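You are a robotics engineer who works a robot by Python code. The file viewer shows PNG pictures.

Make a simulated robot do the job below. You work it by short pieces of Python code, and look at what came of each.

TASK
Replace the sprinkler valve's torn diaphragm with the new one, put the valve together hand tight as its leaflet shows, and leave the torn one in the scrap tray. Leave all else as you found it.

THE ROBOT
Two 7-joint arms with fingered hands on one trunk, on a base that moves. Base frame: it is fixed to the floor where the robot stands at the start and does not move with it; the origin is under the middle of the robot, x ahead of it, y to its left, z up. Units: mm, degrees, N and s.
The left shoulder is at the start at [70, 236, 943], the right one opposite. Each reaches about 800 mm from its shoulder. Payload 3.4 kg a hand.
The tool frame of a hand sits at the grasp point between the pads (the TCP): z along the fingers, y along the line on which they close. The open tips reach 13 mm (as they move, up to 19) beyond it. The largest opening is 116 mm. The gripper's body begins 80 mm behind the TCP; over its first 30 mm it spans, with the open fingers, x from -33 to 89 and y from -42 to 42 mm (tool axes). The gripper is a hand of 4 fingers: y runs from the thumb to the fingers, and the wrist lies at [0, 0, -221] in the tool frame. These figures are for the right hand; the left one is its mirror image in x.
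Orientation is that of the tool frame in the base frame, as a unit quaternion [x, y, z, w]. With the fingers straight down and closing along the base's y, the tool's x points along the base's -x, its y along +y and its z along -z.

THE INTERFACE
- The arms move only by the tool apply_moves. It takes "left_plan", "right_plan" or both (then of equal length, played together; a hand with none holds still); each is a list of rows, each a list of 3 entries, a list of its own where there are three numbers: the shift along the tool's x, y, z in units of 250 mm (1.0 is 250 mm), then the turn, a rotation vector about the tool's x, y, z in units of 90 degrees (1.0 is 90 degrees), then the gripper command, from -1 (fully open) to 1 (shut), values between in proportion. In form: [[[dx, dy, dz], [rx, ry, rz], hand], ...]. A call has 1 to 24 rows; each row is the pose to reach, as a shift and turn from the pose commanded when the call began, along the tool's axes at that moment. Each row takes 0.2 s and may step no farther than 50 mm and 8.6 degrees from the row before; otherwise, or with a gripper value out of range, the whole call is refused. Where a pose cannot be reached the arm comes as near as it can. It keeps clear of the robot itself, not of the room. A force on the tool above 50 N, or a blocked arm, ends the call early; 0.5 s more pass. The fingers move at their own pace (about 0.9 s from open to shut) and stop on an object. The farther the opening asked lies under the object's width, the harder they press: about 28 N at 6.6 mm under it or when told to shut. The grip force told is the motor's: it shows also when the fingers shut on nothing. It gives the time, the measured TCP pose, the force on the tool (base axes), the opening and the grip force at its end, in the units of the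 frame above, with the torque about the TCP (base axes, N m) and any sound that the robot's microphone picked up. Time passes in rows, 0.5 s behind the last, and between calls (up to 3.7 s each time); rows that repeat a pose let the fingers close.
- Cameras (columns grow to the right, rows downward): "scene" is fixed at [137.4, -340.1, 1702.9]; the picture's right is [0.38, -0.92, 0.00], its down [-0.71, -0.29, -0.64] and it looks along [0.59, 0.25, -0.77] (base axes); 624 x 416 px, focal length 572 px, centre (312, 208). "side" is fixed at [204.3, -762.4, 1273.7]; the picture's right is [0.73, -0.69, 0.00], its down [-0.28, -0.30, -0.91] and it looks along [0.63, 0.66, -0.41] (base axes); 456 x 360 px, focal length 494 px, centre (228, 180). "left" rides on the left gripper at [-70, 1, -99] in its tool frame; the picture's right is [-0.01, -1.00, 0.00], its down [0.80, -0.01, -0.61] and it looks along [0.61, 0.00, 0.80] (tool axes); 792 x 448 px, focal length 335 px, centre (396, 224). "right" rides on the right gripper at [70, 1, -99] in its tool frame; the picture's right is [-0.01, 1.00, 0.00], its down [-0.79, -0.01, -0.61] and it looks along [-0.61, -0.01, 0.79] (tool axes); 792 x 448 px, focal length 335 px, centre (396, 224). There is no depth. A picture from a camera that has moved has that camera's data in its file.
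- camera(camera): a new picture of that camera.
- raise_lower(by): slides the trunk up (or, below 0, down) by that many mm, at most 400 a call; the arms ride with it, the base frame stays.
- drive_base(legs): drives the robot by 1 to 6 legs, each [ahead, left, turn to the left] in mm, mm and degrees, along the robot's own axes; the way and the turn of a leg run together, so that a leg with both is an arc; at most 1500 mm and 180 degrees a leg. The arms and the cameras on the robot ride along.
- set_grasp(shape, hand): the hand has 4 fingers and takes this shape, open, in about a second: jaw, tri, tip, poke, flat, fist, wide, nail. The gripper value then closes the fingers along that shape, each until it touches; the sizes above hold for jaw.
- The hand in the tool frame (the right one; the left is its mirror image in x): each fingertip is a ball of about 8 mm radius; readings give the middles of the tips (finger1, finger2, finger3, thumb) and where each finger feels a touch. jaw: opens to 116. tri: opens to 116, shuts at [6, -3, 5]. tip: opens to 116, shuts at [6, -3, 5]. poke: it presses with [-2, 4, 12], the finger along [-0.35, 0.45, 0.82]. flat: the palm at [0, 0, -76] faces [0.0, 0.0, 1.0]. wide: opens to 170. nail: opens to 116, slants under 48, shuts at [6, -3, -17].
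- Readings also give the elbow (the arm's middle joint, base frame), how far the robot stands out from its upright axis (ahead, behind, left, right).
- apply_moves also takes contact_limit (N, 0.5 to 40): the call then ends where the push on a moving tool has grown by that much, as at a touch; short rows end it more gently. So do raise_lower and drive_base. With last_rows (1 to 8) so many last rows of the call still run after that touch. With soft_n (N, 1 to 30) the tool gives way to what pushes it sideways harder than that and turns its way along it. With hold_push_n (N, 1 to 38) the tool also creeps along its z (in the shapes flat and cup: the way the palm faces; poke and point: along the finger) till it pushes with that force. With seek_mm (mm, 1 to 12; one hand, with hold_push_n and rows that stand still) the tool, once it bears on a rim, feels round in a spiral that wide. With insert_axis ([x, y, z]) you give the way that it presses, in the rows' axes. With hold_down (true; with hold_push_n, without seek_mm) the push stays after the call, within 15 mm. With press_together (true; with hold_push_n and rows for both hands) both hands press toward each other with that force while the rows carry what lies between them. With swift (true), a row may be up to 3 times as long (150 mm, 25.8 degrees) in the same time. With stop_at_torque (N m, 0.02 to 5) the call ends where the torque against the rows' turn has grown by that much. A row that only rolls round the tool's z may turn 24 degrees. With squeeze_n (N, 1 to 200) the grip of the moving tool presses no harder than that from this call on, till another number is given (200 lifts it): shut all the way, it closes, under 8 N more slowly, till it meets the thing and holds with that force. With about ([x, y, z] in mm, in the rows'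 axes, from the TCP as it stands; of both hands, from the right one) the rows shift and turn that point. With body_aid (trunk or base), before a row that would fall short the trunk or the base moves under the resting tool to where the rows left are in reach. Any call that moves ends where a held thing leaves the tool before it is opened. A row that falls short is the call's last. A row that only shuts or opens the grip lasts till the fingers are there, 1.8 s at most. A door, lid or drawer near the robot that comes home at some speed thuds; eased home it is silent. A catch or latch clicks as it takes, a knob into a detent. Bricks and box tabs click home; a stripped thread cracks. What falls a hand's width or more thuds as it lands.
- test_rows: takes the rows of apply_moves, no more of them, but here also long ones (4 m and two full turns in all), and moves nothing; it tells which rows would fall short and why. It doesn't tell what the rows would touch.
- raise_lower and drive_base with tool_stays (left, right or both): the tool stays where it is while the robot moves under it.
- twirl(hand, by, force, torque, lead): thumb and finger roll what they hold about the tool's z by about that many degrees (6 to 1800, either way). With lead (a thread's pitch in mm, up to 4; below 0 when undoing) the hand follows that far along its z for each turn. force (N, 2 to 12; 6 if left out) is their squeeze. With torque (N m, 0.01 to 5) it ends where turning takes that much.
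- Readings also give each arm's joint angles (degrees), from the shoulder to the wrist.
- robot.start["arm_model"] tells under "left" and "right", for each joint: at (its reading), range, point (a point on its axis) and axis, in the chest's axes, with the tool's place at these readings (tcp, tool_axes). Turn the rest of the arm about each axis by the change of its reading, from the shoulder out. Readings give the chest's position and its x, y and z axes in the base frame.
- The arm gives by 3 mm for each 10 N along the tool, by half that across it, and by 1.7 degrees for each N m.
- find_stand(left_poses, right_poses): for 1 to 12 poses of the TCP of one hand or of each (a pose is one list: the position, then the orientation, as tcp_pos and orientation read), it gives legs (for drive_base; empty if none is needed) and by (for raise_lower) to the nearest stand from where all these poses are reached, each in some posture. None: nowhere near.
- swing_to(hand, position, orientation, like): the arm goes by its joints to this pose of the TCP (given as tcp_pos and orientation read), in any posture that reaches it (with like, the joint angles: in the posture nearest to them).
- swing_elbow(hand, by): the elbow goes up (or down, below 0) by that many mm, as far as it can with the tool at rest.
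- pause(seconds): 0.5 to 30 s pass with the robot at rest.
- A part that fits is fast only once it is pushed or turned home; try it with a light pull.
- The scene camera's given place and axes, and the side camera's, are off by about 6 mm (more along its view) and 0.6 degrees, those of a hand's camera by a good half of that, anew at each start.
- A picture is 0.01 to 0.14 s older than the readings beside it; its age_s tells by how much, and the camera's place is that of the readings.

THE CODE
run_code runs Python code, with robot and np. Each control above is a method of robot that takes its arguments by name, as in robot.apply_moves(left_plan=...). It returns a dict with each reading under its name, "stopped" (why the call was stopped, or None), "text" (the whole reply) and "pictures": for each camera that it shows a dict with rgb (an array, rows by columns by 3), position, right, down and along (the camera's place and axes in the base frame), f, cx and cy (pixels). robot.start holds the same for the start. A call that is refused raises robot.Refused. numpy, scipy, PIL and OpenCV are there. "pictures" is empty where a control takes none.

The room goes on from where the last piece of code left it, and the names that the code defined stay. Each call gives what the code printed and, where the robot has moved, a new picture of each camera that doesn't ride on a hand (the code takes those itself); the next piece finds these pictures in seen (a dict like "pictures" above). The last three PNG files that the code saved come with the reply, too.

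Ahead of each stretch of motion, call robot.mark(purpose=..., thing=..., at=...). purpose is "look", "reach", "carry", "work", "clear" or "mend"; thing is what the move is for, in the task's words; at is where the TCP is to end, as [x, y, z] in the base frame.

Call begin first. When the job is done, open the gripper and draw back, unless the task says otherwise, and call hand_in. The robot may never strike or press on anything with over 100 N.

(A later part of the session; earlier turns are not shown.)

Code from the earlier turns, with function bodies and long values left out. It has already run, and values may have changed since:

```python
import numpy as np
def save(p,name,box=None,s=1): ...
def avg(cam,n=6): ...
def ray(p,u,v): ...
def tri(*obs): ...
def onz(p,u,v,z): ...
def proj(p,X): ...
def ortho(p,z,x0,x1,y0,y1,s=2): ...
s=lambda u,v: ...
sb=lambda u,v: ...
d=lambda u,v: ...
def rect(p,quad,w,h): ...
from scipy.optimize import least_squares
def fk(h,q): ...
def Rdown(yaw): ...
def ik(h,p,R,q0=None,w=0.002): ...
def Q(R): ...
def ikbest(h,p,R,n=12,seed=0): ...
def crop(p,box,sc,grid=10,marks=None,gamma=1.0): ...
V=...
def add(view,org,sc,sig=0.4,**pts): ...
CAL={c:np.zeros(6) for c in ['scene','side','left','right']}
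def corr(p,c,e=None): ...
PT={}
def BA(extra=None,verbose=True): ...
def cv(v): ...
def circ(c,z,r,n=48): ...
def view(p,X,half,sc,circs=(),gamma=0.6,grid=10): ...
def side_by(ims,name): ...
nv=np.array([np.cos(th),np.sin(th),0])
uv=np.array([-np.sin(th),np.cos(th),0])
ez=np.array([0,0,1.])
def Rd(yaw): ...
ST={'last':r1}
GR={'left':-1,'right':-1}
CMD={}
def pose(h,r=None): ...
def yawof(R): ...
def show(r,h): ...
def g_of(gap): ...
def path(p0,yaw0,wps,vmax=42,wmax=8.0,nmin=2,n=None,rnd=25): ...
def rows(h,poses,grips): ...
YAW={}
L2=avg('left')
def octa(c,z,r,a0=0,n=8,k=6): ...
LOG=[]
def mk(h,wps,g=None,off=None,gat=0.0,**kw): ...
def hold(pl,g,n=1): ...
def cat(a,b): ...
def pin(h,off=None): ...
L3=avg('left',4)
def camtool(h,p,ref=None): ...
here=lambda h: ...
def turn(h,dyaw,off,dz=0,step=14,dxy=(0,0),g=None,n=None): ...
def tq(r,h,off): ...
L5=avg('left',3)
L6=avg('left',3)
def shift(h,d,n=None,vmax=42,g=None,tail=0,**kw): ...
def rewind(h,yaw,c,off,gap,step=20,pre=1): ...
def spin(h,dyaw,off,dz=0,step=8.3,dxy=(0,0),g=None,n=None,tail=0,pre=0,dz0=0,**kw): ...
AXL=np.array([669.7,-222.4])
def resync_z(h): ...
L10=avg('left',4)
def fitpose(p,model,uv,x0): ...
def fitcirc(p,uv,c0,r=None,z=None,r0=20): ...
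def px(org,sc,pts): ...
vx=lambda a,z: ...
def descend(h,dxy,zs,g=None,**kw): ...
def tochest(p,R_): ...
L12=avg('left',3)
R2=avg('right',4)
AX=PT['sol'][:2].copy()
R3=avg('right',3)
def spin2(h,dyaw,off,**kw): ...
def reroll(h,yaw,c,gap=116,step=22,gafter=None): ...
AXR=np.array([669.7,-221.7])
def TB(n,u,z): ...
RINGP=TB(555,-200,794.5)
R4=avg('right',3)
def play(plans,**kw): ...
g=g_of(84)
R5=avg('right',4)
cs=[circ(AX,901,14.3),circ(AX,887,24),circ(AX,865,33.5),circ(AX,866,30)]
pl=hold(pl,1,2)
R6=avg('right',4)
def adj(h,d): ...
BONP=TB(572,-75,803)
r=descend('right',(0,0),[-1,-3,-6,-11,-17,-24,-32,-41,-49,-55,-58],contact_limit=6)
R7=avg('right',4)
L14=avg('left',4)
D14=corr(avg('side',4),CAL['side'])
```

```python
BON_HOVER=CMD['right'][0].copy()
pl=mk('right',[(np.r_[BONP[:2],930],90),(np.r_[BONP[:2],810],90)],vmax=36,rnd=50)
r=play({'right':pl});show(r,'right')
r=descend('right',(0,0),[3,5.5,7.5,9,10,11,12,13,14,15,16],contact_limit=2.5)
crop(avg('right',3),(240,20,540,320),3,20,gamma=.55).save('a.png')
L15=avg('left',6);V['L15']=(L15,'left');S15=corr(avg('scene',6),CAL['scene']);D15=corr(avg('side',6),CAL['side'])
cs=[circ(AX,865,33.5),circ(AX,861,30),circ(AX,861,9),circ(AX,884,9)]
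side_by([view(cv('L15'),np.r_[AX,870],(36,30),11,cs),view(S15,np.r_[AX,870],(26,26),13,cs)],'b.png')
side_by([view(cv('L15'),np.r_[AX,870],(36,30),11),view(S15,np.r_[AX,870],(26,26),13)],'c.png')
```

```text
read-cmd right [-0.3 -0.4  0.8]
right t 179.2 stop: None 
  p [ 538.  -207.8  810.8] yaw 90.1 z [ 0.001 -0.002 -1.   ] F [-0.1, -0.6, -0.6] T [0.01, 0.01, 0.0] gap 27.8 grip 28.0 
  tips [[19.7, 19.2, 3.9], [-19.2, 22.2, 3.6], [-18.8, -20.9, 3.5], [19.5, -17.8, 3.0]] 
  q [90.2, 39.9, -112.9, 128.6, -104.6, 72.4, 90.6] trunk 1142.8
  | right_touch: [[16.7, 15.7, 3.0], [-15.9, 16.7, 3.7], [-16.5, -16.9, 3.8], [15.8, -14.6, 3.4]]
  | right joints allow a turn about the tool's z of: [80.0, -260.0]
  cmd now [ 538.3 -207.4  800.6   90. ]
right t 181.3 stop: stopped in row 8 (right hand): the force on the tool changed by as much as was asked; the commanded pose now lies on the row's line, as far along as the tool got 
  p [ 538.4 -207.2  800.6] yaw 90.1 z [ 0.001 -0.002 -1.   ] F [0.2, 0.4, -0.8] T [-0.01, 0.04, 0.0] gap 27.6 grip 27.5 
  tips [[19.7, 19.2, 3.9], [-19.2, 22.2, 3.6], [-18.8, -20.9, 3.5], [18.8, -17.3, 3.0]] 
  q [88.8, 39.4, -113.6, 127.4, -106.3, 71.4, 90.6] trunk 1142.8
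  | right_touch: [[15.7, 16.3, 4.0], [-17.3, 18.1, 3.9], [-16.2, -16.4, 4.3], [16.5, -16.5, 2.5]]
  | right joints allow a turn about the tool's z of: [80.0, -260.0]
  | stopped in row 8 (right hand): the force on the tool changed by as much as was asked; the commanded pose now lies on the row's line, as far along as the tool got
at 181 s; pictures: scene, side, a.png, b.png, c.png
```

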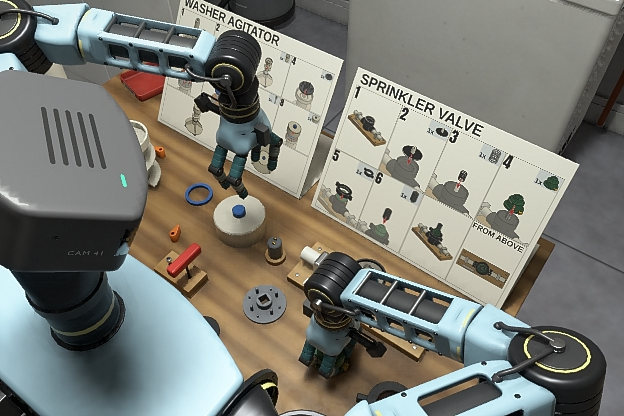

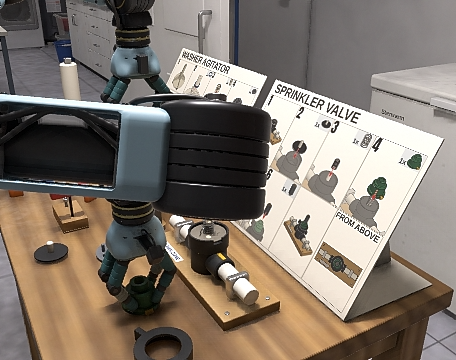

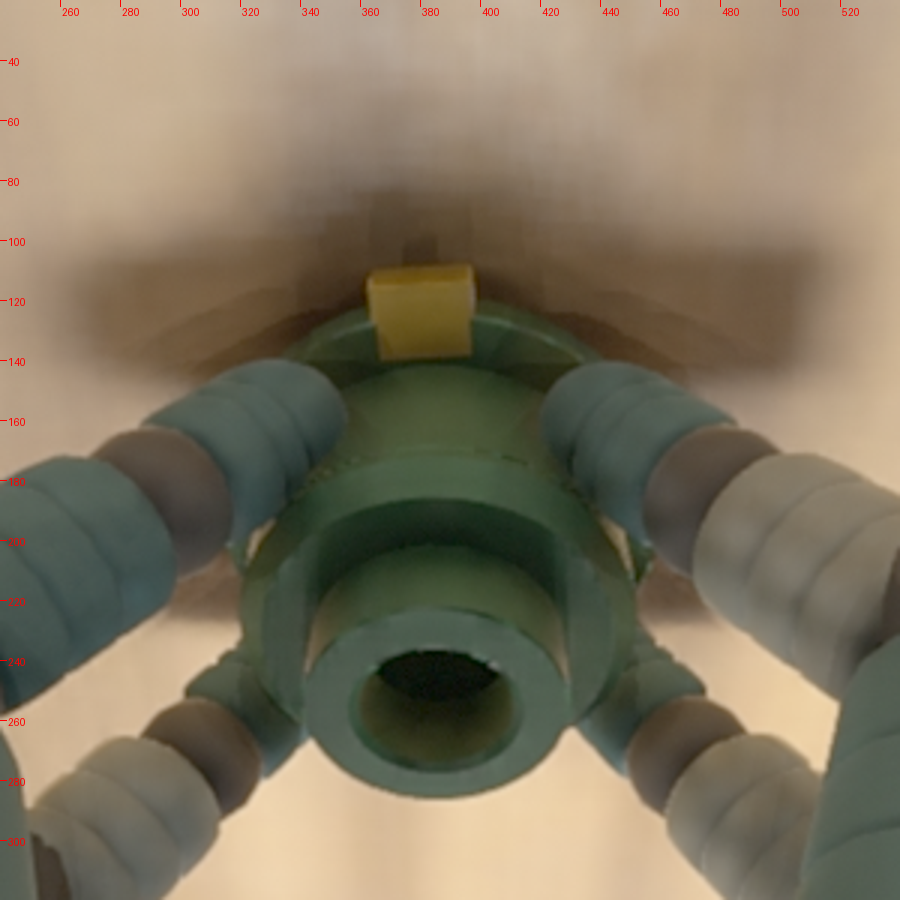

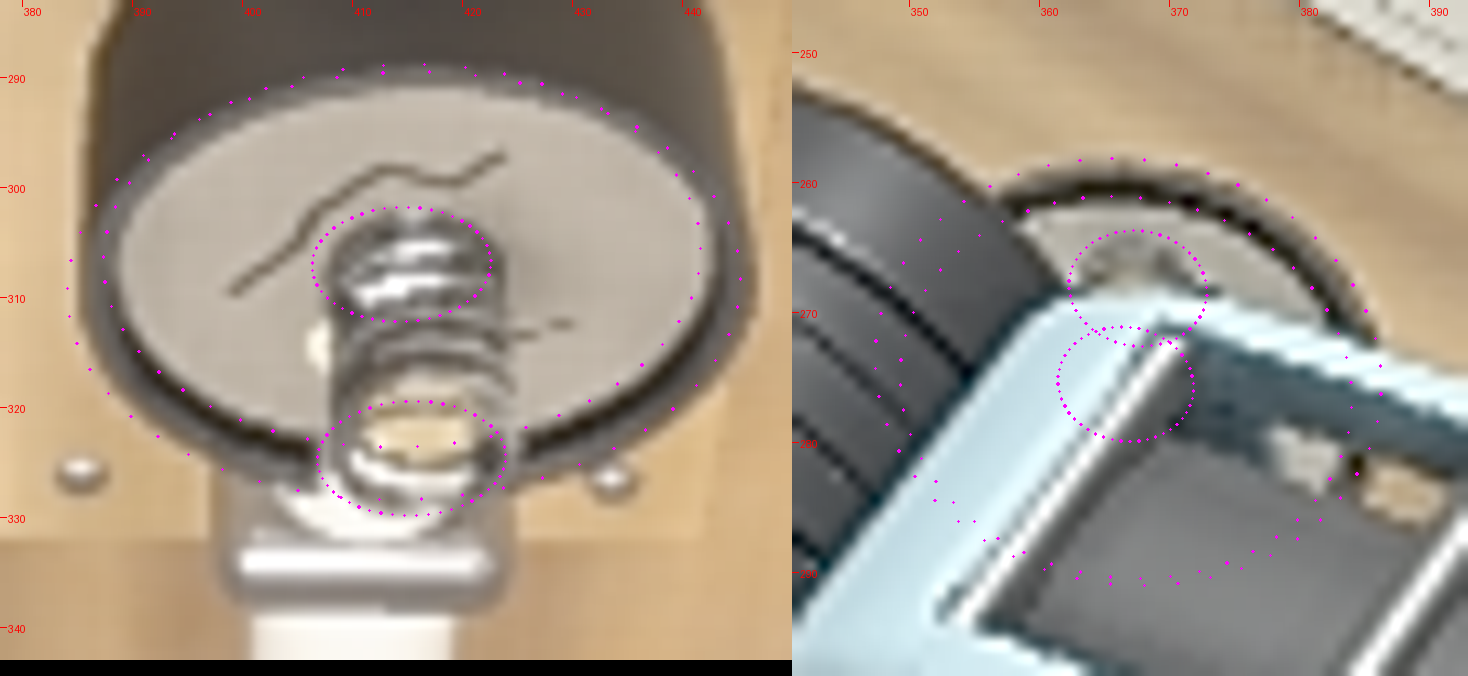

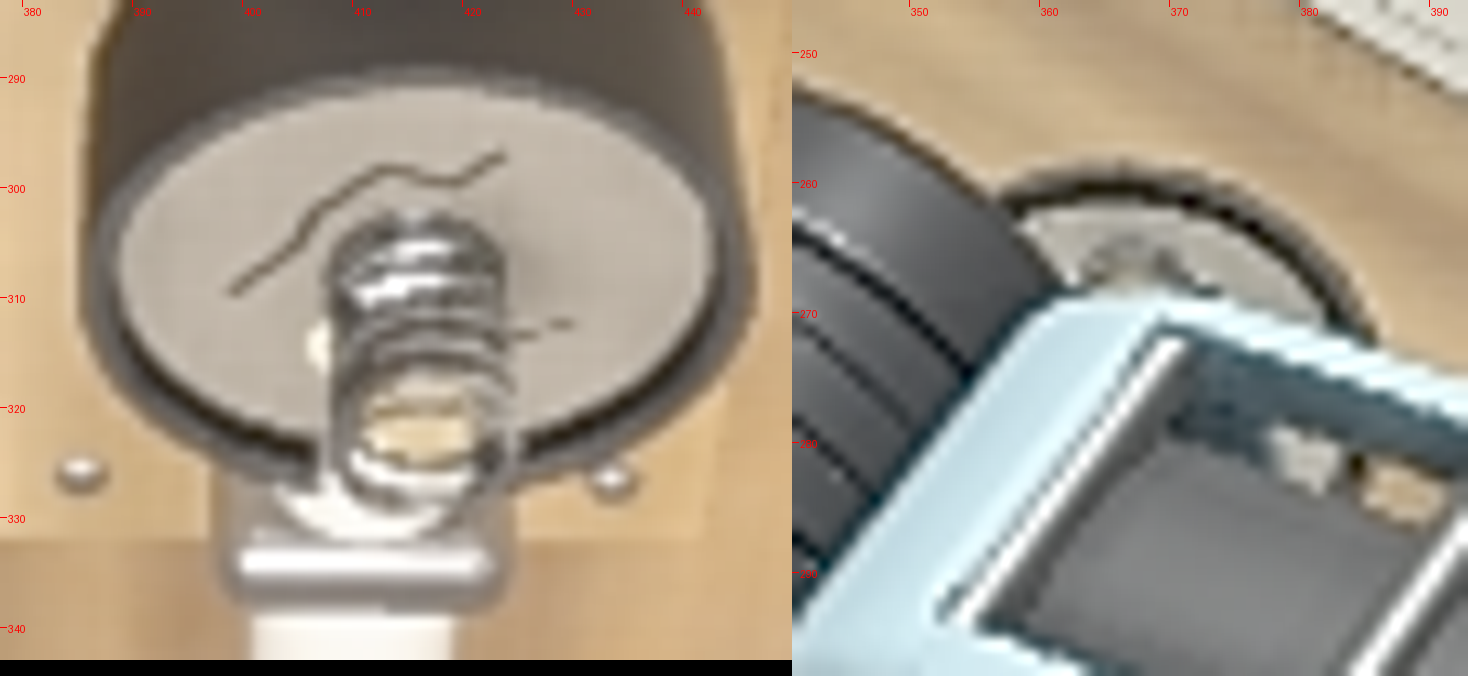

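```python
BONP=CMD['right'][0].copy()
robot.mark(purpose="clear",thing="the bonnet",at=list(BONP+ez*60))
PR=np.array([19.0,0.0,4.0])
g=g_of(62);c0=BONP+Rd(90)@PR
pl=cat(([CMD['right']],[g],[90]),mk('right',[(np.r_[c0[:2],915],90),(np.r_[AXR,915],90),(np.r_[AXR,900],90)],off=PR,g=g,rnd=45,vmax=34))
pl=(pl[0],[g if i<6 else g_of(40) for i in range(len(pl[1]))],pl[2]);print(len(pl[0]))
robot.mark(purpose="reach",thing="the spring",at=list(np.r_[AXR,877]-Rd(90)@PR))
r=play({'right':pl});show(r,'right')
R8=avg('right',4);V['R8']=(R8,'right')
crop(R8,(280,30,500,250),6,10,gamma=.6).save('a.png')
D16=corr(avg('side',4),CAL['side']);view(D16,np.r_[AX,885],(35,35),11).save('b.png')
view(D16,BONP,(45,35),9).save('c.png')
```

```text
10
  read-cmd right [1.  0.3 0. ]
right t 184.8 stop: None 
  p [ 675.2 -202.9  904. ] yaw 90.1 z [-0.002 -0.001 -1.   ] F [0.7, -0.3, -0.1] T [0.0, 0.01, 0.01] gap 39.2 grip 0.2 
  tips [[18.7, 27.0, 5.0], [-19.2, 28.1, 4.7], [-18.2, -28.0, 4.9], [18.9, -27.9, 5.6]] 
  q [96.1, 28.0, -100.3, 99.0, -85.8, 81.9, 69.8] trunk 1144.2
  | right joints allow a turn about the tool's z of: [100.0, -240.0]
at 185 s; pictures: scene, side, a.png, b.png, c.png
```

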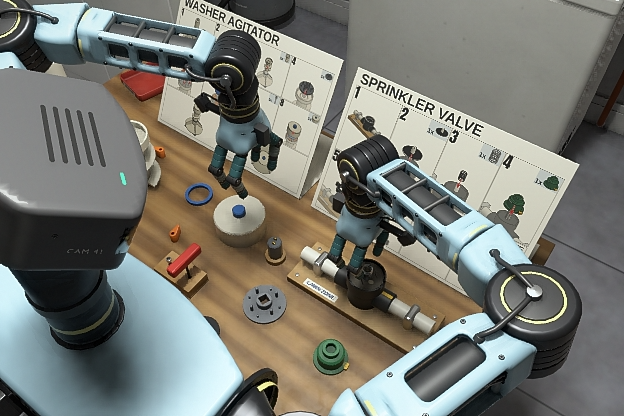

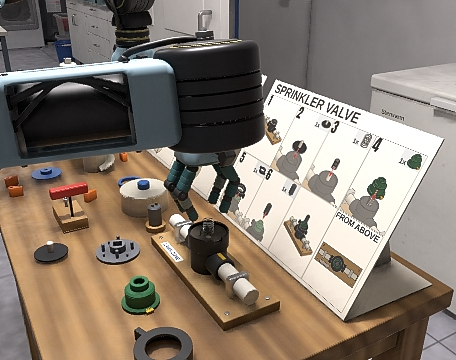

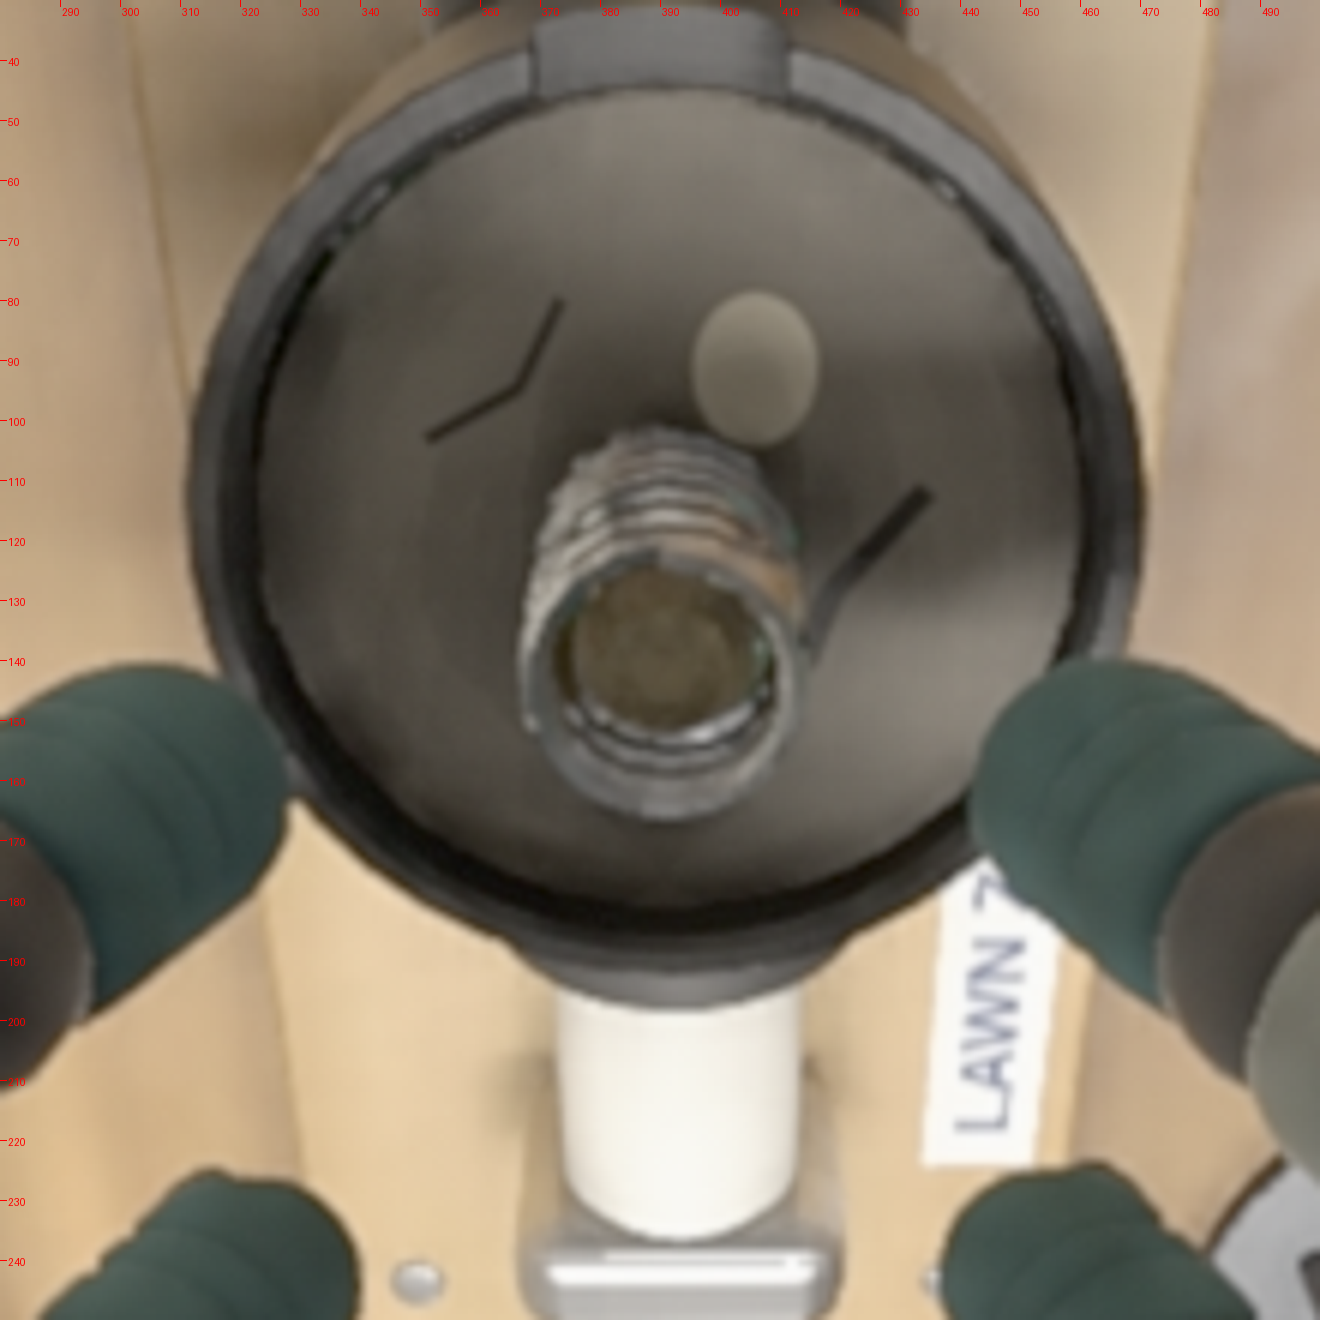

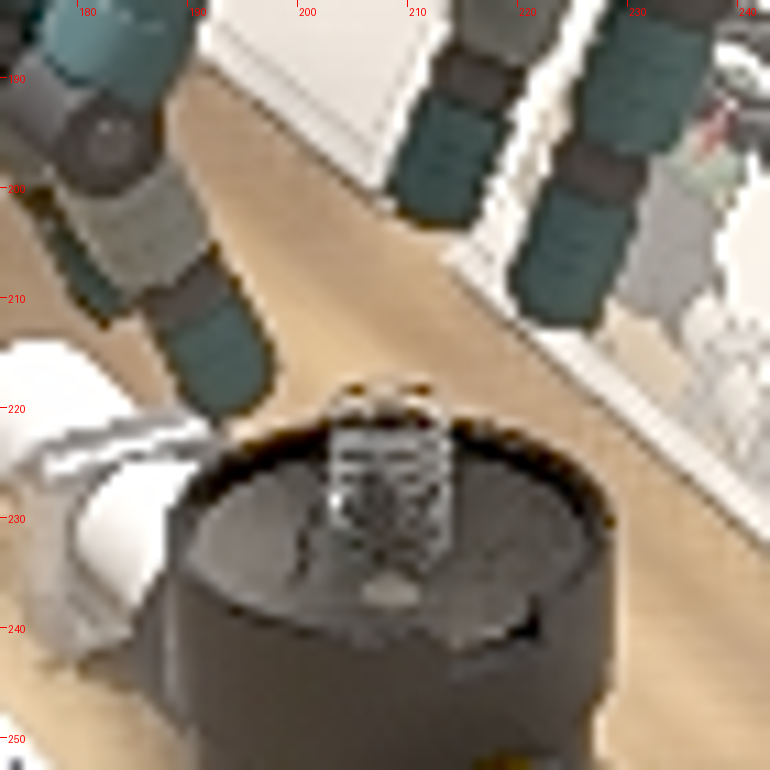

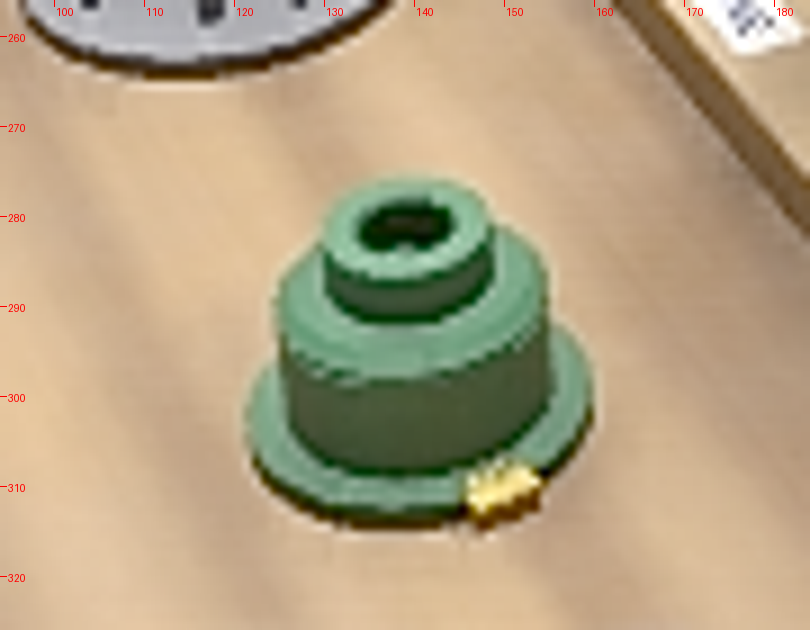

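```python
def nominal(h):
    sg=1 if h=='right' else -1
    return {'position':np.array([70.*sg,1,-99]),'f':335.4,'cx':396.,'cy':224.}
# mean nominal axes in the tool frame, from pictures taken at known commanded attitudes
def meanaxes(lst):
    M=np.mean([R_.T@np.array([p['right'],p['down'],p['along']]).T for p,R_ in lst],0);U,_,Vt=np.linalg.svd(M);return (U@Vt).T
TC={}
for h,lst in [('right',[(R2,Rd(0)),(R3,Rd(0)),(R4,Rd(202)),(R5,Rd(90)),(R7,Rd(90)),(R8,Rd(90))]),('left',[(L2,Rd(-130)),(L3,Rd(-135)),(L5,Rd(40)),(L6,Rd(180)),(L10,Rd(180)),(L12,Rd(90))])]:
    c=nominal(h);c['right'],c['down'],c['along']=meanaxes(lst);print(h,np.array([c['right'],c['down'],c['along']]).round(4))
    TC[h]=corr(c,CAL[h])
print(proj(TC['right'],[[19,-27.6,4.7],[19,27.6,4.7],[-19,-27.8,4.7],[-19,27.8,4.7]]).round(1),'seen (304.7,163.6),(465,162.7),(319.5,245),(457.5,244)')
print(proj(TC['left'],[[-19,30.4,4.1],[-19,-30.6,4.1],[19,30.4,4.1],[19,-30.6,4.1]]).round(1),'seen (307.7,158.7),(488.8,160.8),(320.5,242.3),(472.8,244.6)')
# ring held centred (R3, just before closing; force was nil on closing)
ring=px((200,40),3.5,[(650,265),(253,570),(1047,560),(400,335),(900,335),(320,400),(980,405)])
print(fitcirc(TC['right'],ring,[0,0,-5],r=39.2))
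```

```text
right [[-0.0078  1.     -0.0015]
 [-0.7952 -0.0072 -0.6063]
 [-0.6063 -0.0035  0.7952]]
left [[-8.600e-03 -1.000e+00 -1.000e-04]
 [ 7.949e-01 -6.800e-03 -6.067e-01]
 [ 6.067e-01 -5.300e-03  7.949e-01]]
[[301.9 159.8]
 [461.9 158.7]
 [317.7 243.3]
 [451.9 242.4]] seen (304.7,163.6),(465,162.7),(319.5,245),(457.5,244)
[[310.  158.5]
 [492.1 160.7]
 [323.6 244.4]
 [474.7 246.1]] seen (307.7,158.7),(488.8,160.8),(320.5,242.3),(472.8,244.6)
(array([-0.56,  1.43, -7.54]), 39.2, np.float64(0.16))
at 185 s; pictures: none, as the robot has not moved
```

```python
def refit(h,P3,uv,extra=None):
    base=dict(TC[h])
    def cam(x): c=dict(base);c['position']=base['position']+x;return c
    def f(x):
        r_=list((proj(cam(x),P3)-np.array(uv)).ravel()/1.5)+list(x/1.5)
        if extra:r_+=list(extra(cam(x)))
        return np.array(r_)
    o=least_squares(f,np.zeros(3),diff_step=1e-2,x_scale=1.0,jac=lambda x:np.array([(f(x+e*.2)-f(x-e*.2))/.4 for e in np.eye(3)]).T);TC[h]=cam(o.x);print(h,o.x.round(2),o.fun.round(1))
refit('right',[[19,-27.6,4.7],[19,27.6,4.7],[-19,-27.8,4.7],[-19,27.8,4.7]],[(304.7,163.6),(465,162.7),(319.5,245),(457.5,244)],lambda c:fitcirc(c,ring,[0,0,-5],r=39.2)[0][:2]/.4)
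refit('left',[[-19,30.4,4.1],[-19,-30.6,4.1],[19,30.4,4.1],[19,-30.6,4.1]],[(307.7,158.7),(488.8,160.8),(320.5,242.3),(472.8,244.6)])
rim=px((280,30),6,[(185,500),(1143,500),(665,972),(400,102),(925,100),(235,275),(1095,275)])
sp=px((280,30),6,[(518,690),(805,685),(665,825),(660,545)])
st=px((280,30),6,[(572,650),(757,650),(665,733)])
disc=px((280,30),6,[(258,500),(1081,500),(670,908),(665,88)])
print('rim',fitcirc(TC['right'],rim,[19,0,39],z=39),fitcirc(TC['right'],rim,[19,0,39],r=33.5))
print('spring',fitcirc(TC['right'],sp,[19,0,20],z=20,r0=9))
print('stem',fitcirc(TC['right'],st,[19,0,24],z=24,r0=6))
print('disc',fitcirc(TC['right'],disc,[19,0,43],z=43,r0=30))
```

```text
right [ 0.59 -1.27  0.98] [ 0.4 -0.6  0.6 -0.8  0.7  0.6 -1.5  0.7  0.4 -0.8  0.7  0.1  0.4]
left [-0.05 -0.94 -0.53] [-0.1 -0.6  0.1 -0.5  0.7  0.9 -0.5  0.5 -0.  -0.6 -0.4]
rim (array([19.21,  1.6 , 39.  ]), np.float64(33.73), np.float64(0.31)) (array([19.57,  1.61, 38.07]), 33.5, np.float64(0.31))
spring (array([18.27,  1.45, 20.  ]), np.float64(9.3), np.float64(0.19))
stem (array([19.5 ,  1.62, 24.  ]), np.float64(6.0), np.float64(0.0))
disc (array([18.87,  1.84, 43.  ]), np.float64(29.72), np.float64(0.16))
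at 185 s; pictures: none, as the robot has not moved
```

```python
d3=Rd(90)@np.array([-0.6,1.4,0])
c=np.r_[AXR,877]+d3
pl=mk('right',[(c,90)],off=PR,vmax=10)
pl=hold(pl,1,2)
r=play({'right':pl},squeeze_n=10);show(r,'right')
SPR_SEAT=CMD['right'][0].copy()
R9=avg('right',4);crop(R9,(280,30,500,250),5,10,gamma=.6).save('a.png')
```

```text
read-cmd right [ 0.7 -0.4  0. ]
right t 187.8 stop: None 
  p [ 673.6 -202.7  881. ] yaw 90.1 z [ 0.001 -0.002 -1.   ] F [-0.5, -0.6, -0.5] T [0.02, 0.0, 0.0] gap 9.4 grip 5.8 
  tips [[19.3, 16.2, 5.4], [-18.8, 5.3, 4.8], [-18.5, -8.3, 4.9], [17.4, -16.1, 5.1]] 
  q [94.0, 27.8, -101.8, 99.0, -88.2, 79.6, 70.4] trunk 1144.1
  | right_mean force: [0.02, 0.28, 0.26]
  | right_touch: [[19.8, 9.4, 5.0], -, -, [18.3, -8.8, 4.8]]
  | right joints allow a turn about the tool's z of: [100.0, -240.0]
at 188 s; pictures: scene, side, a.png
```

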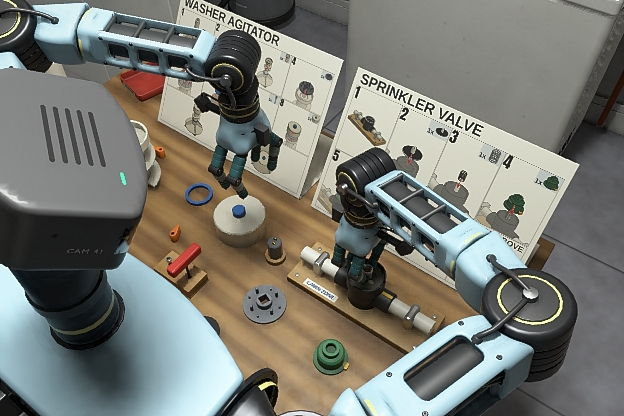

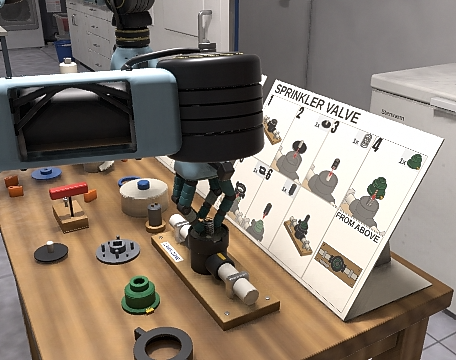

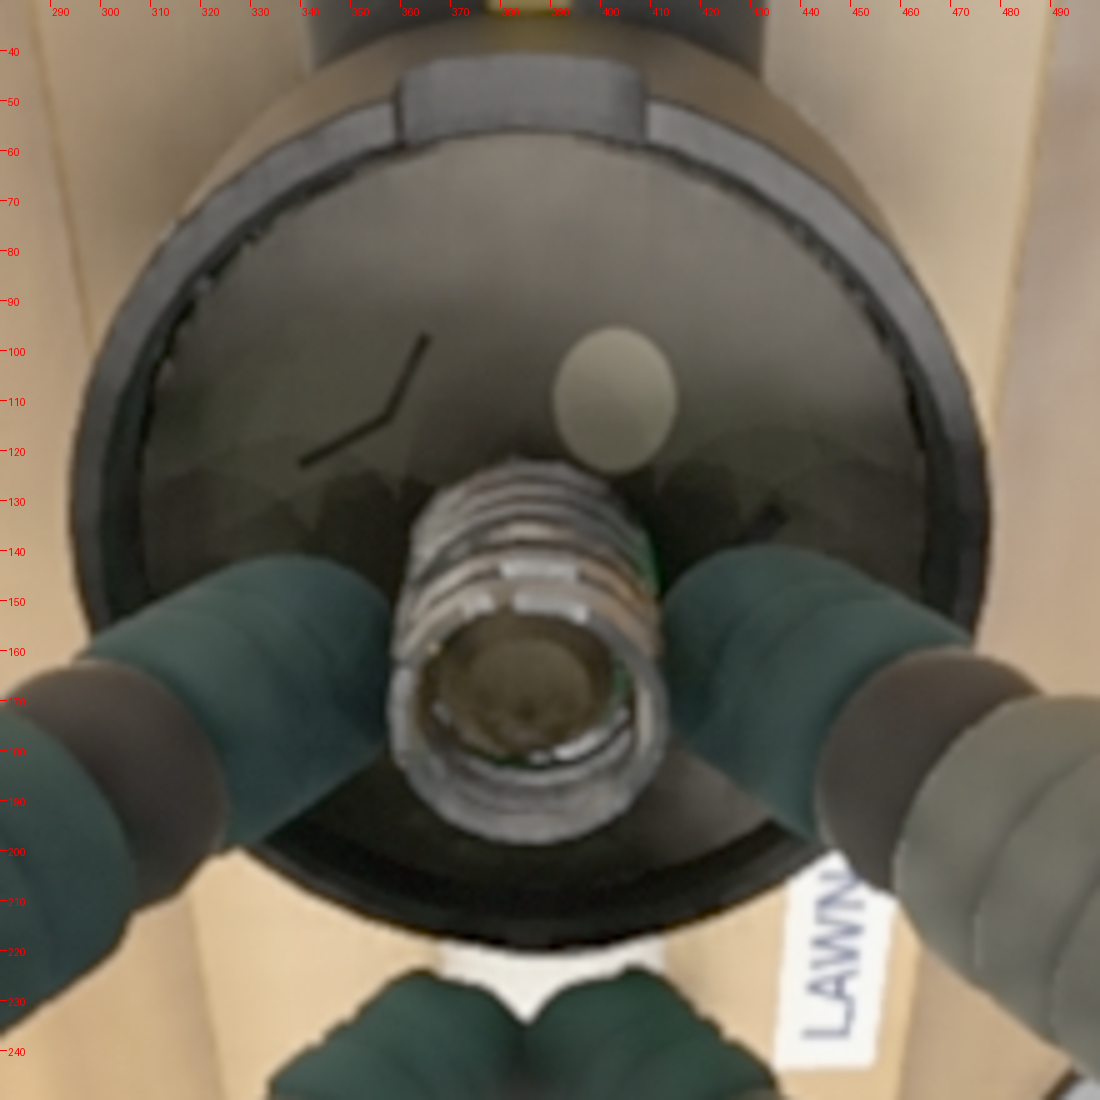

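```python
RREADY=np.r_[AXR,950]-205*uv
robot.mark(purpose="carry",thing="the spring, to hold it aside",at=list(RREADY))
r=descend('right',(0,0),[-1.5,-4,-8,-13,-19,-25,-30,-33])
SPR_HOVER=CMD['right'][0].copy()
R10=avg('right',4);crop(R10,(280,10,500,250),5,10,gamma=.6).save('a.png')
D17=corr(avg('side',4),CAL['side']);view(D17,np.r_[AX,890],(35,35),11).save('b.png')
L17=avg('left',4);crop(L17,(360,270,480,390),8,10,gamma=.6).save('c.png')
```

```text
read-cmd right [0.2 0.8 0.7]
right t 189.9 stop: None 
  p [ 673.1 -201.5  914.7] yaw 90.1 z [ 0.001 -0.002 -1.   ] F [-0.1, -0.2, -0.4] T [-0.02, 0.01, -0.02] gap 8.3 grip 6.2 
  tips [[19.0, 15.0, 4.7], [-19.5, 5.0, 3.8], [-19.3, -7.0, 5.0], [17.6, -15.4, 4.7]] 
  q [96.8, 28.4, -99.2, 99.8, -85.2, 83.1, 70.3] trunk 1144.2
  | right_touch: [[19.6, 10.2, 4.6], -, -, [19.2, -8.5, 5.5]]
  | right joints allow a turn about the tool's z of: [100.0, -240.0]
at 190 s; pictures: scene, side, a.png, b.png, c.png
```

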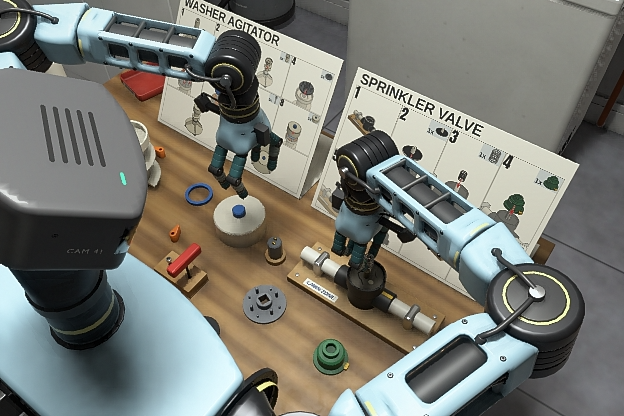

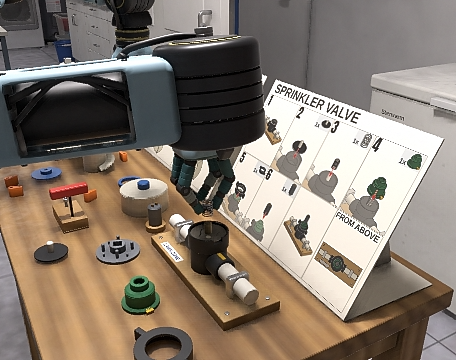

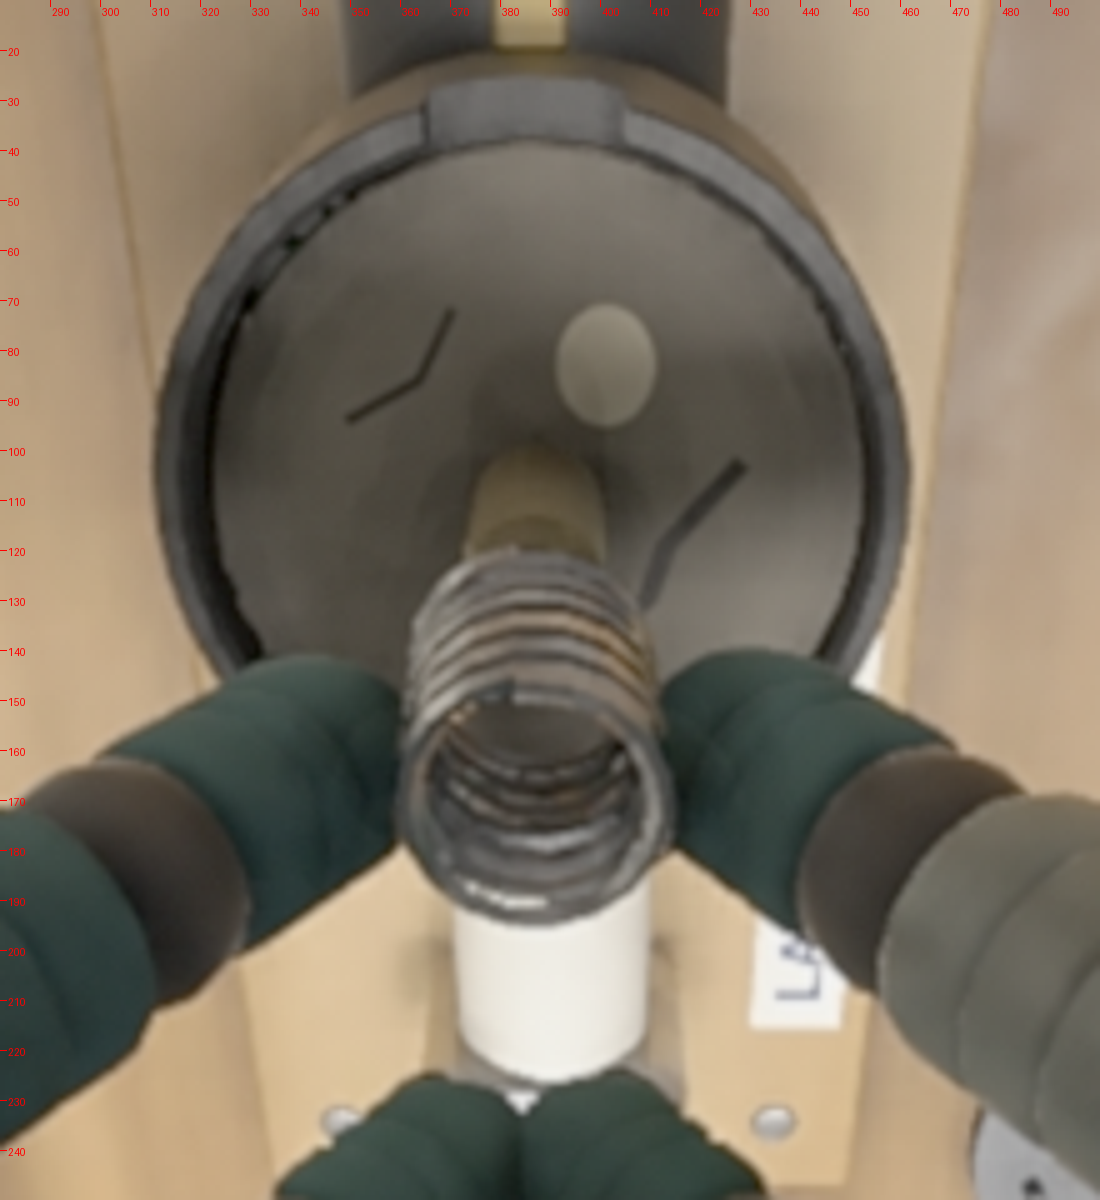

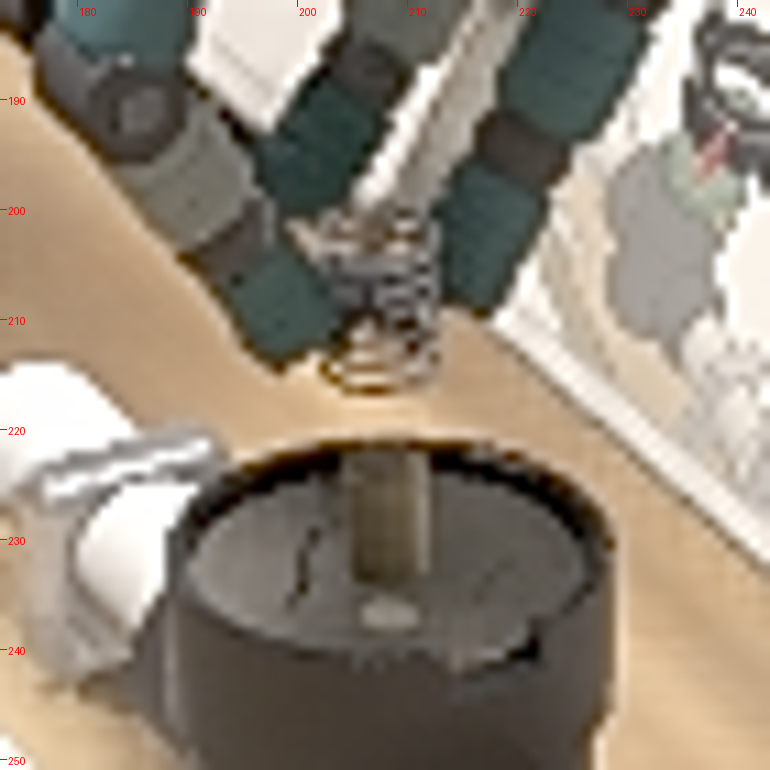

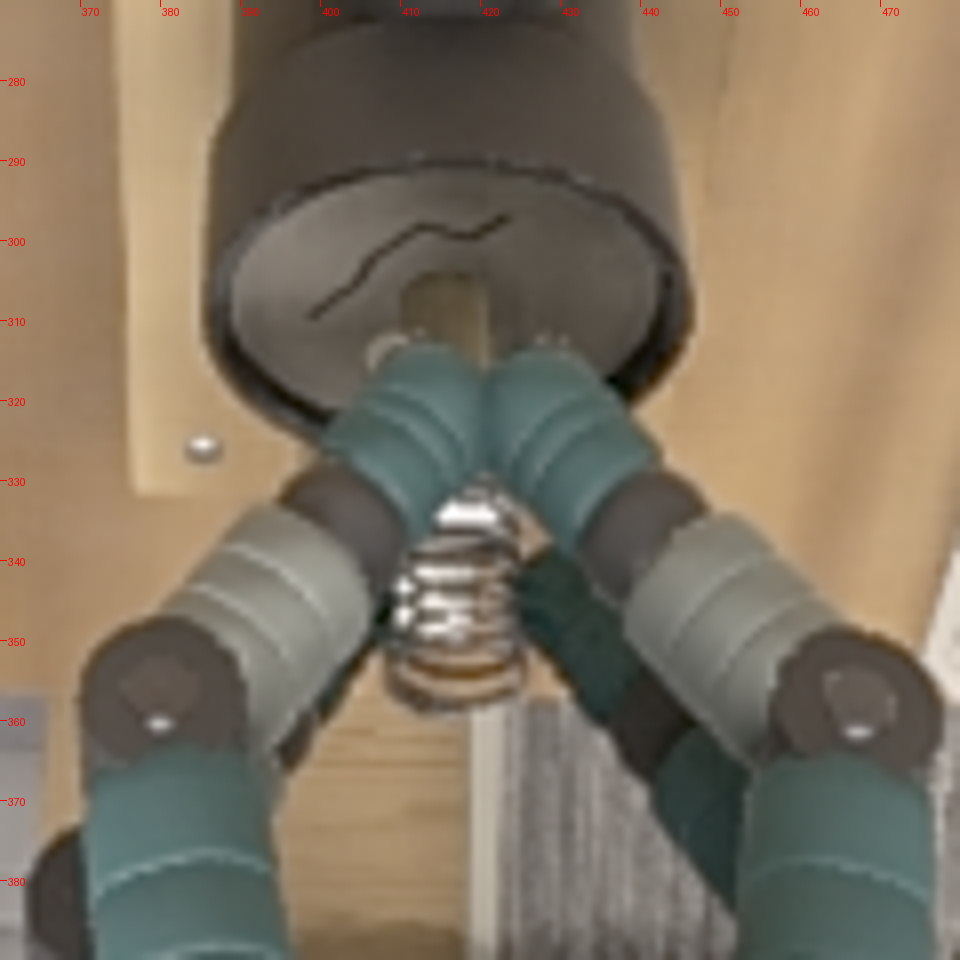

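```python
def both(fl,fr):
    a=fl(None);b=fr(None);n=max(len(a[0]),len(b[0]));return {'left':fl(n),'right':fr(n)}
RREADY=np.r_[AXR,950]-215*uv
PLs=np.array([-19.0,0,4.2])
robot.mark(purpose="reach",thing="the torn diaphragm",at=list(np.r_[AXL,874]-Rd(90)@PLs))
pl=both(lambda n:mk('left',[(np.r_[AXL,940],90),(np.r_[AXL,898],90)],off=PLs,g=g_of(34),gat=.2,vmax=32,rnd=30,n=n),
        lambda n:mk('right',[(CMD['right'][0]+ez*25-uv*20,90),(RREADY,90)],vmax=32,n=None if n is None else n-2))
pl['right']=hold(pl['right'],1,2)
print(robot.test_rows(left_plan=rows('left',*pl['left'][:2]),right_plan=rows('right',*pl['right'][:2]))['text'])
r=play(pl);show(r,'left');show(r,'right')
L18=avg('left',4);crop(L18,(290,20,510,250),5,10,gamma=.6).save('a.png')
R11=avg('right',4);crop(R11,(280,110,500,400),4,10,gamma=.6).save('b.png')
```

```text
every row is in reach
left fingertips at the last pose, as now bent (base frame): [[633.0, -212.0, 898.0], [625.0, -249.0, 898.0], [698.0, -267.0, 898.0], [707.0, -231.0, 898.0]]
right fingertips at the last pose, as now bent (base frame): [[600.0, -446.0, 944.0], [619.0, -411.0, 945.0], [631.0, -414.0, 945.0], [630.0, -452.0, 945.0]]
  read-cmd left [ 0.4  0.8 -0.6]
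  read-cmd right [-0.6 -0.1 -0.3]
left t 193.2 stop: None 
  p [ 665.6 -240.1  901.6] yaw 90.1 z [ 0.001 -0.002 -1.   ] F [0.2, -1.1, -0.6] T [0.02, 0.01, 0.01] gap 33.4 grip 0.1 
  tips [[-18.9, 25.3, 4.8], [18.9, 24.7, 5.1], [18.8, -26.1, 4.3], [-18.4, -25.1, 4.8]] 
  q [101.7, -7.9, -109.0, 68.4, -71.3, 75.4, 72.4] trunk 1146.3
  | left joints allow a turn about the tool's z of: [240.0, -110.0]
  | right joints allow a turn about the tool's z of: [130.0, -210.0]
right t 193.2 stop: None 
  p [ 618.5 -430.8  949.7] yaw 90.1 z [ 0.002  0.001 -1.   ] F [0.7, -0.4, -0.5] T [-0.02, -0.01, 0.01] gap 8.3 grip 4.4 
  tips [[19.0, 15.0, 4.7], [-19.2, 5.0, 5.3], [-19.3, -7.0, 5.0], [18.7, -15.1, 3.9]] 
  q [100.8, 66.5, -98.1, 107.6, -85.5, 90.4, 40.4] trunk 1146.3
  | right_touch: [[19.8, 8.7, 5.2], -, -, [20.1, -8.0, 4.9]]
  | left joints allow a turn about the tool's z of: [240.0, -110.0]
  | right joints allow a turn about the tool's z of: [130.0, -210.0]
at 193 s; pictures: scene, side, a.png, b.png
```

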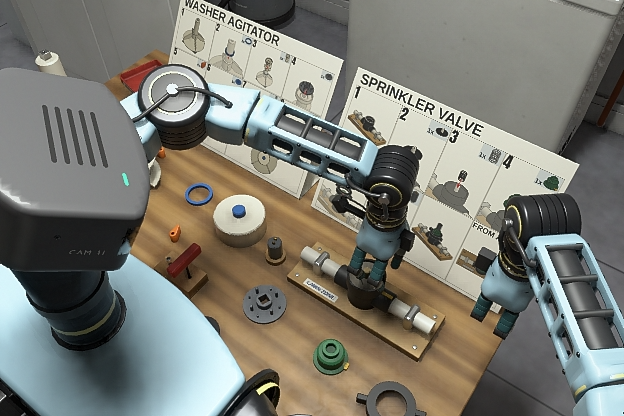

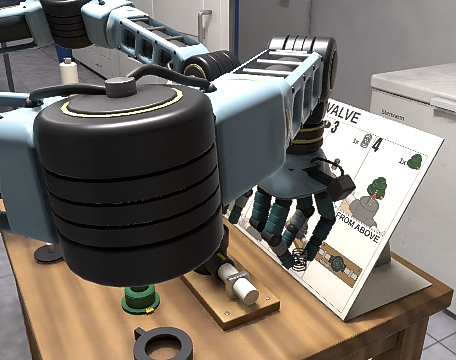

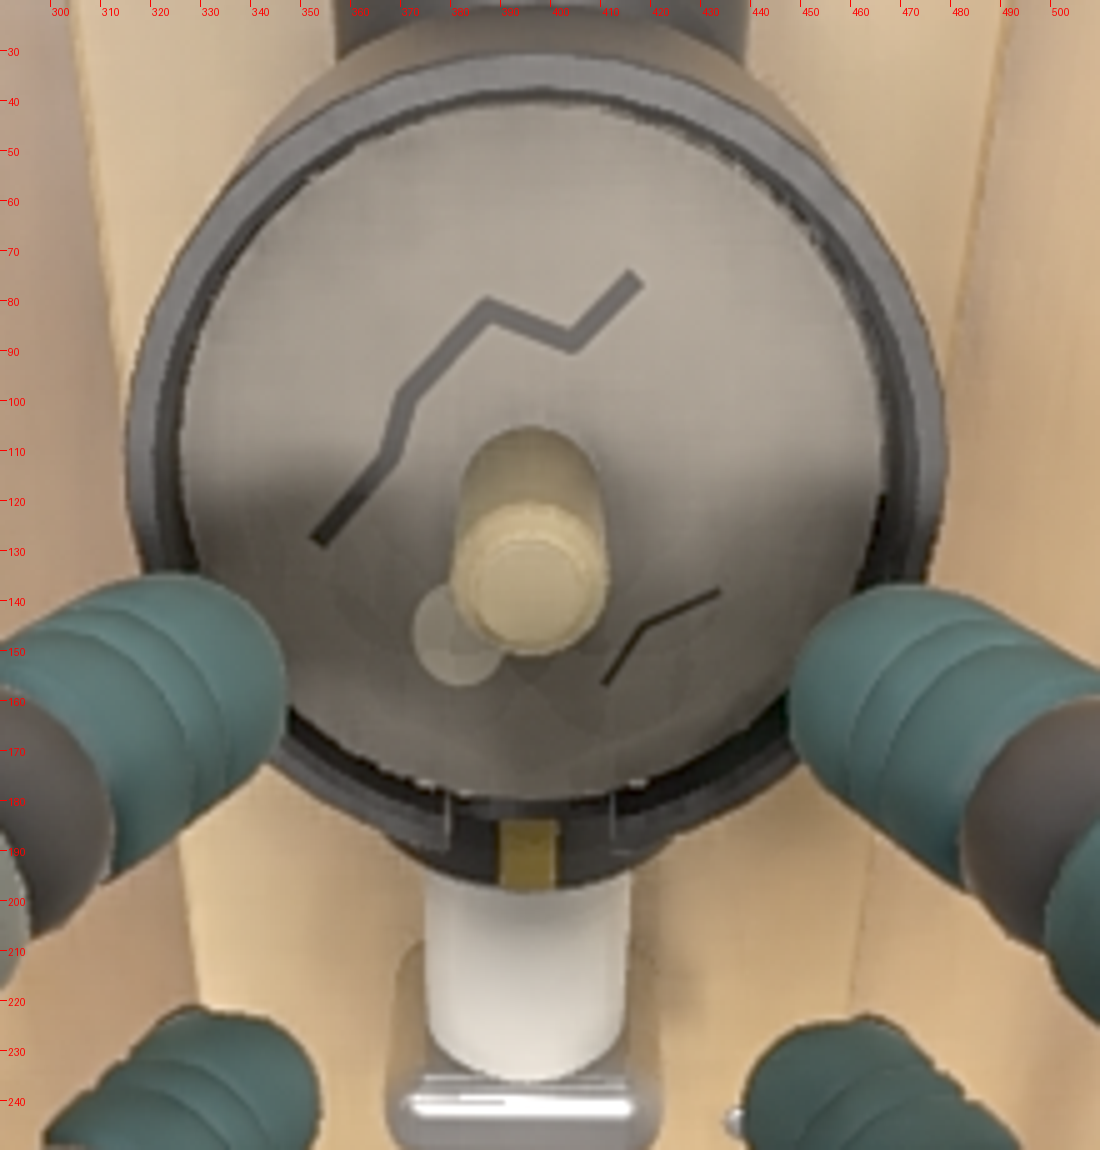

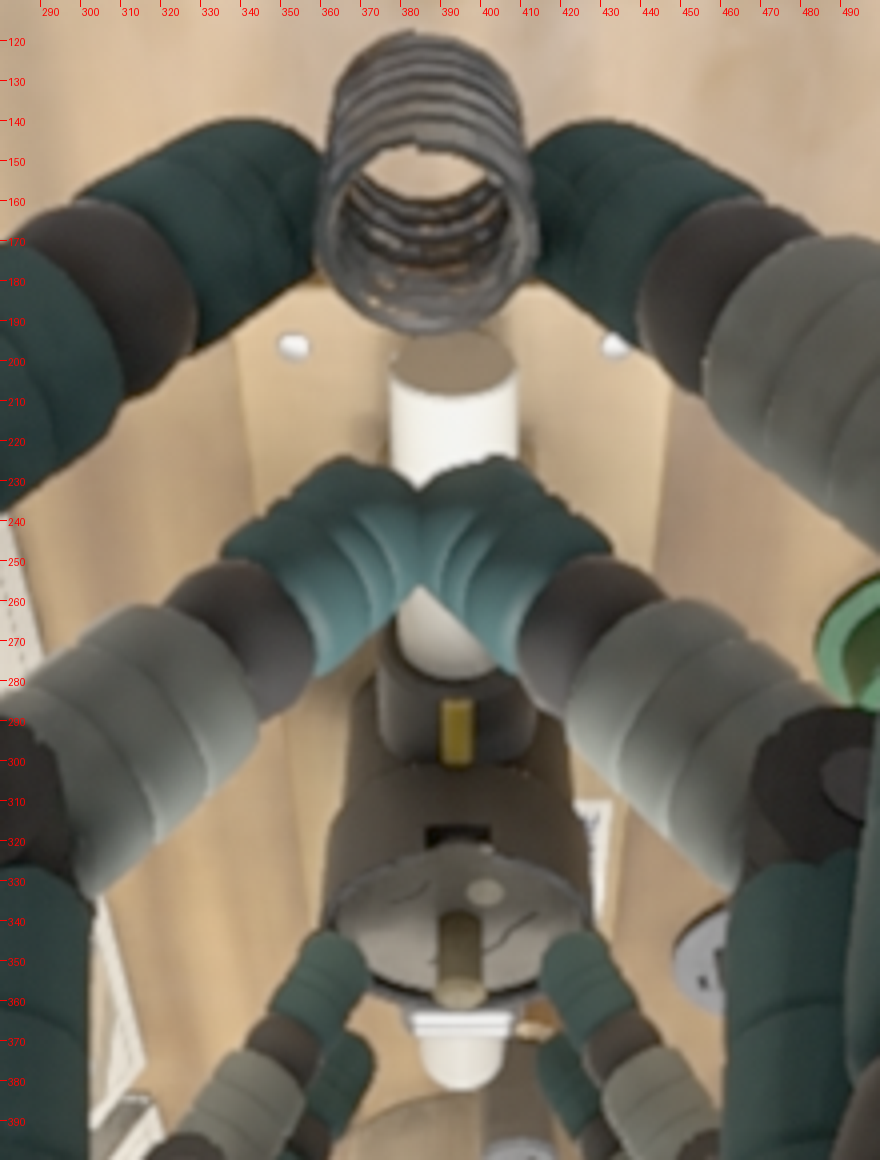

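```python
rim=px((290,20),5,[(125,455),(948,455),(540,52),(250,160),(830,170),(300,778),(765,785)])
disc=px((290,20),5,[(180,450),(885,455),(535,100),(530,800),(280,205),(790,210)])
st=px((290,20),5,[(451,578),(609,578),(530,503),(530,657)])
print('rim',fitcirc(TC['left'],rim,[-19,0,37],z=37),fitcirc(TC['left'],rim,[-19,0,37],r=33.6))
print('disc',fitcirc(TC['left'],disc,[-19,0,41],z=41,r0=30),fitcirc(TC['left'],disc,[-19,0,41],r=29.7))
print('stem',fitcirc(TC['left'],st,[-19,0,22],z=22,r0=6),fitcirc(TC['left'],st,[-19,0,22],r=6))
# new diaphragm's size and height from the earlier close picture
d2=px((530,30),6,[(1037,440),(1535,205),(1400,97),(1170,538),(1160,203),(1400,460)])
print(fitcirc(cv('L2'),d2,PT['dia']-[0,0,18],r=29.7),PT['dia'])
```

```text
rim (array([-19.36,   0.32,  37.  ]), np.float64(33.41), np.float64(0.34)) (array([-19.08,   0.31,  37.75]), 33.6, np.float64(0.34))
disc (array([-19.21,   0.64,  41.  ]), np.float64(29.62), np.float64(0.03)) (array([-19.06,   0.63,  41.4 ]), 29.7, np.float64(0.03))
stem (array([-19.39,   0.77,  22.  ]), np.float64(6.04), np.float64(0.07)) (array([-19.72,   0.77,  21.23]), 6, np.float64(0.07))
(array([505.2 ,   5.6 , 801.66]), 29.7, np.float64(2.32)) [499.66117787  19.11298993 805.68256446]
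at 193 s; pictures: none, as the robot has not moved
```

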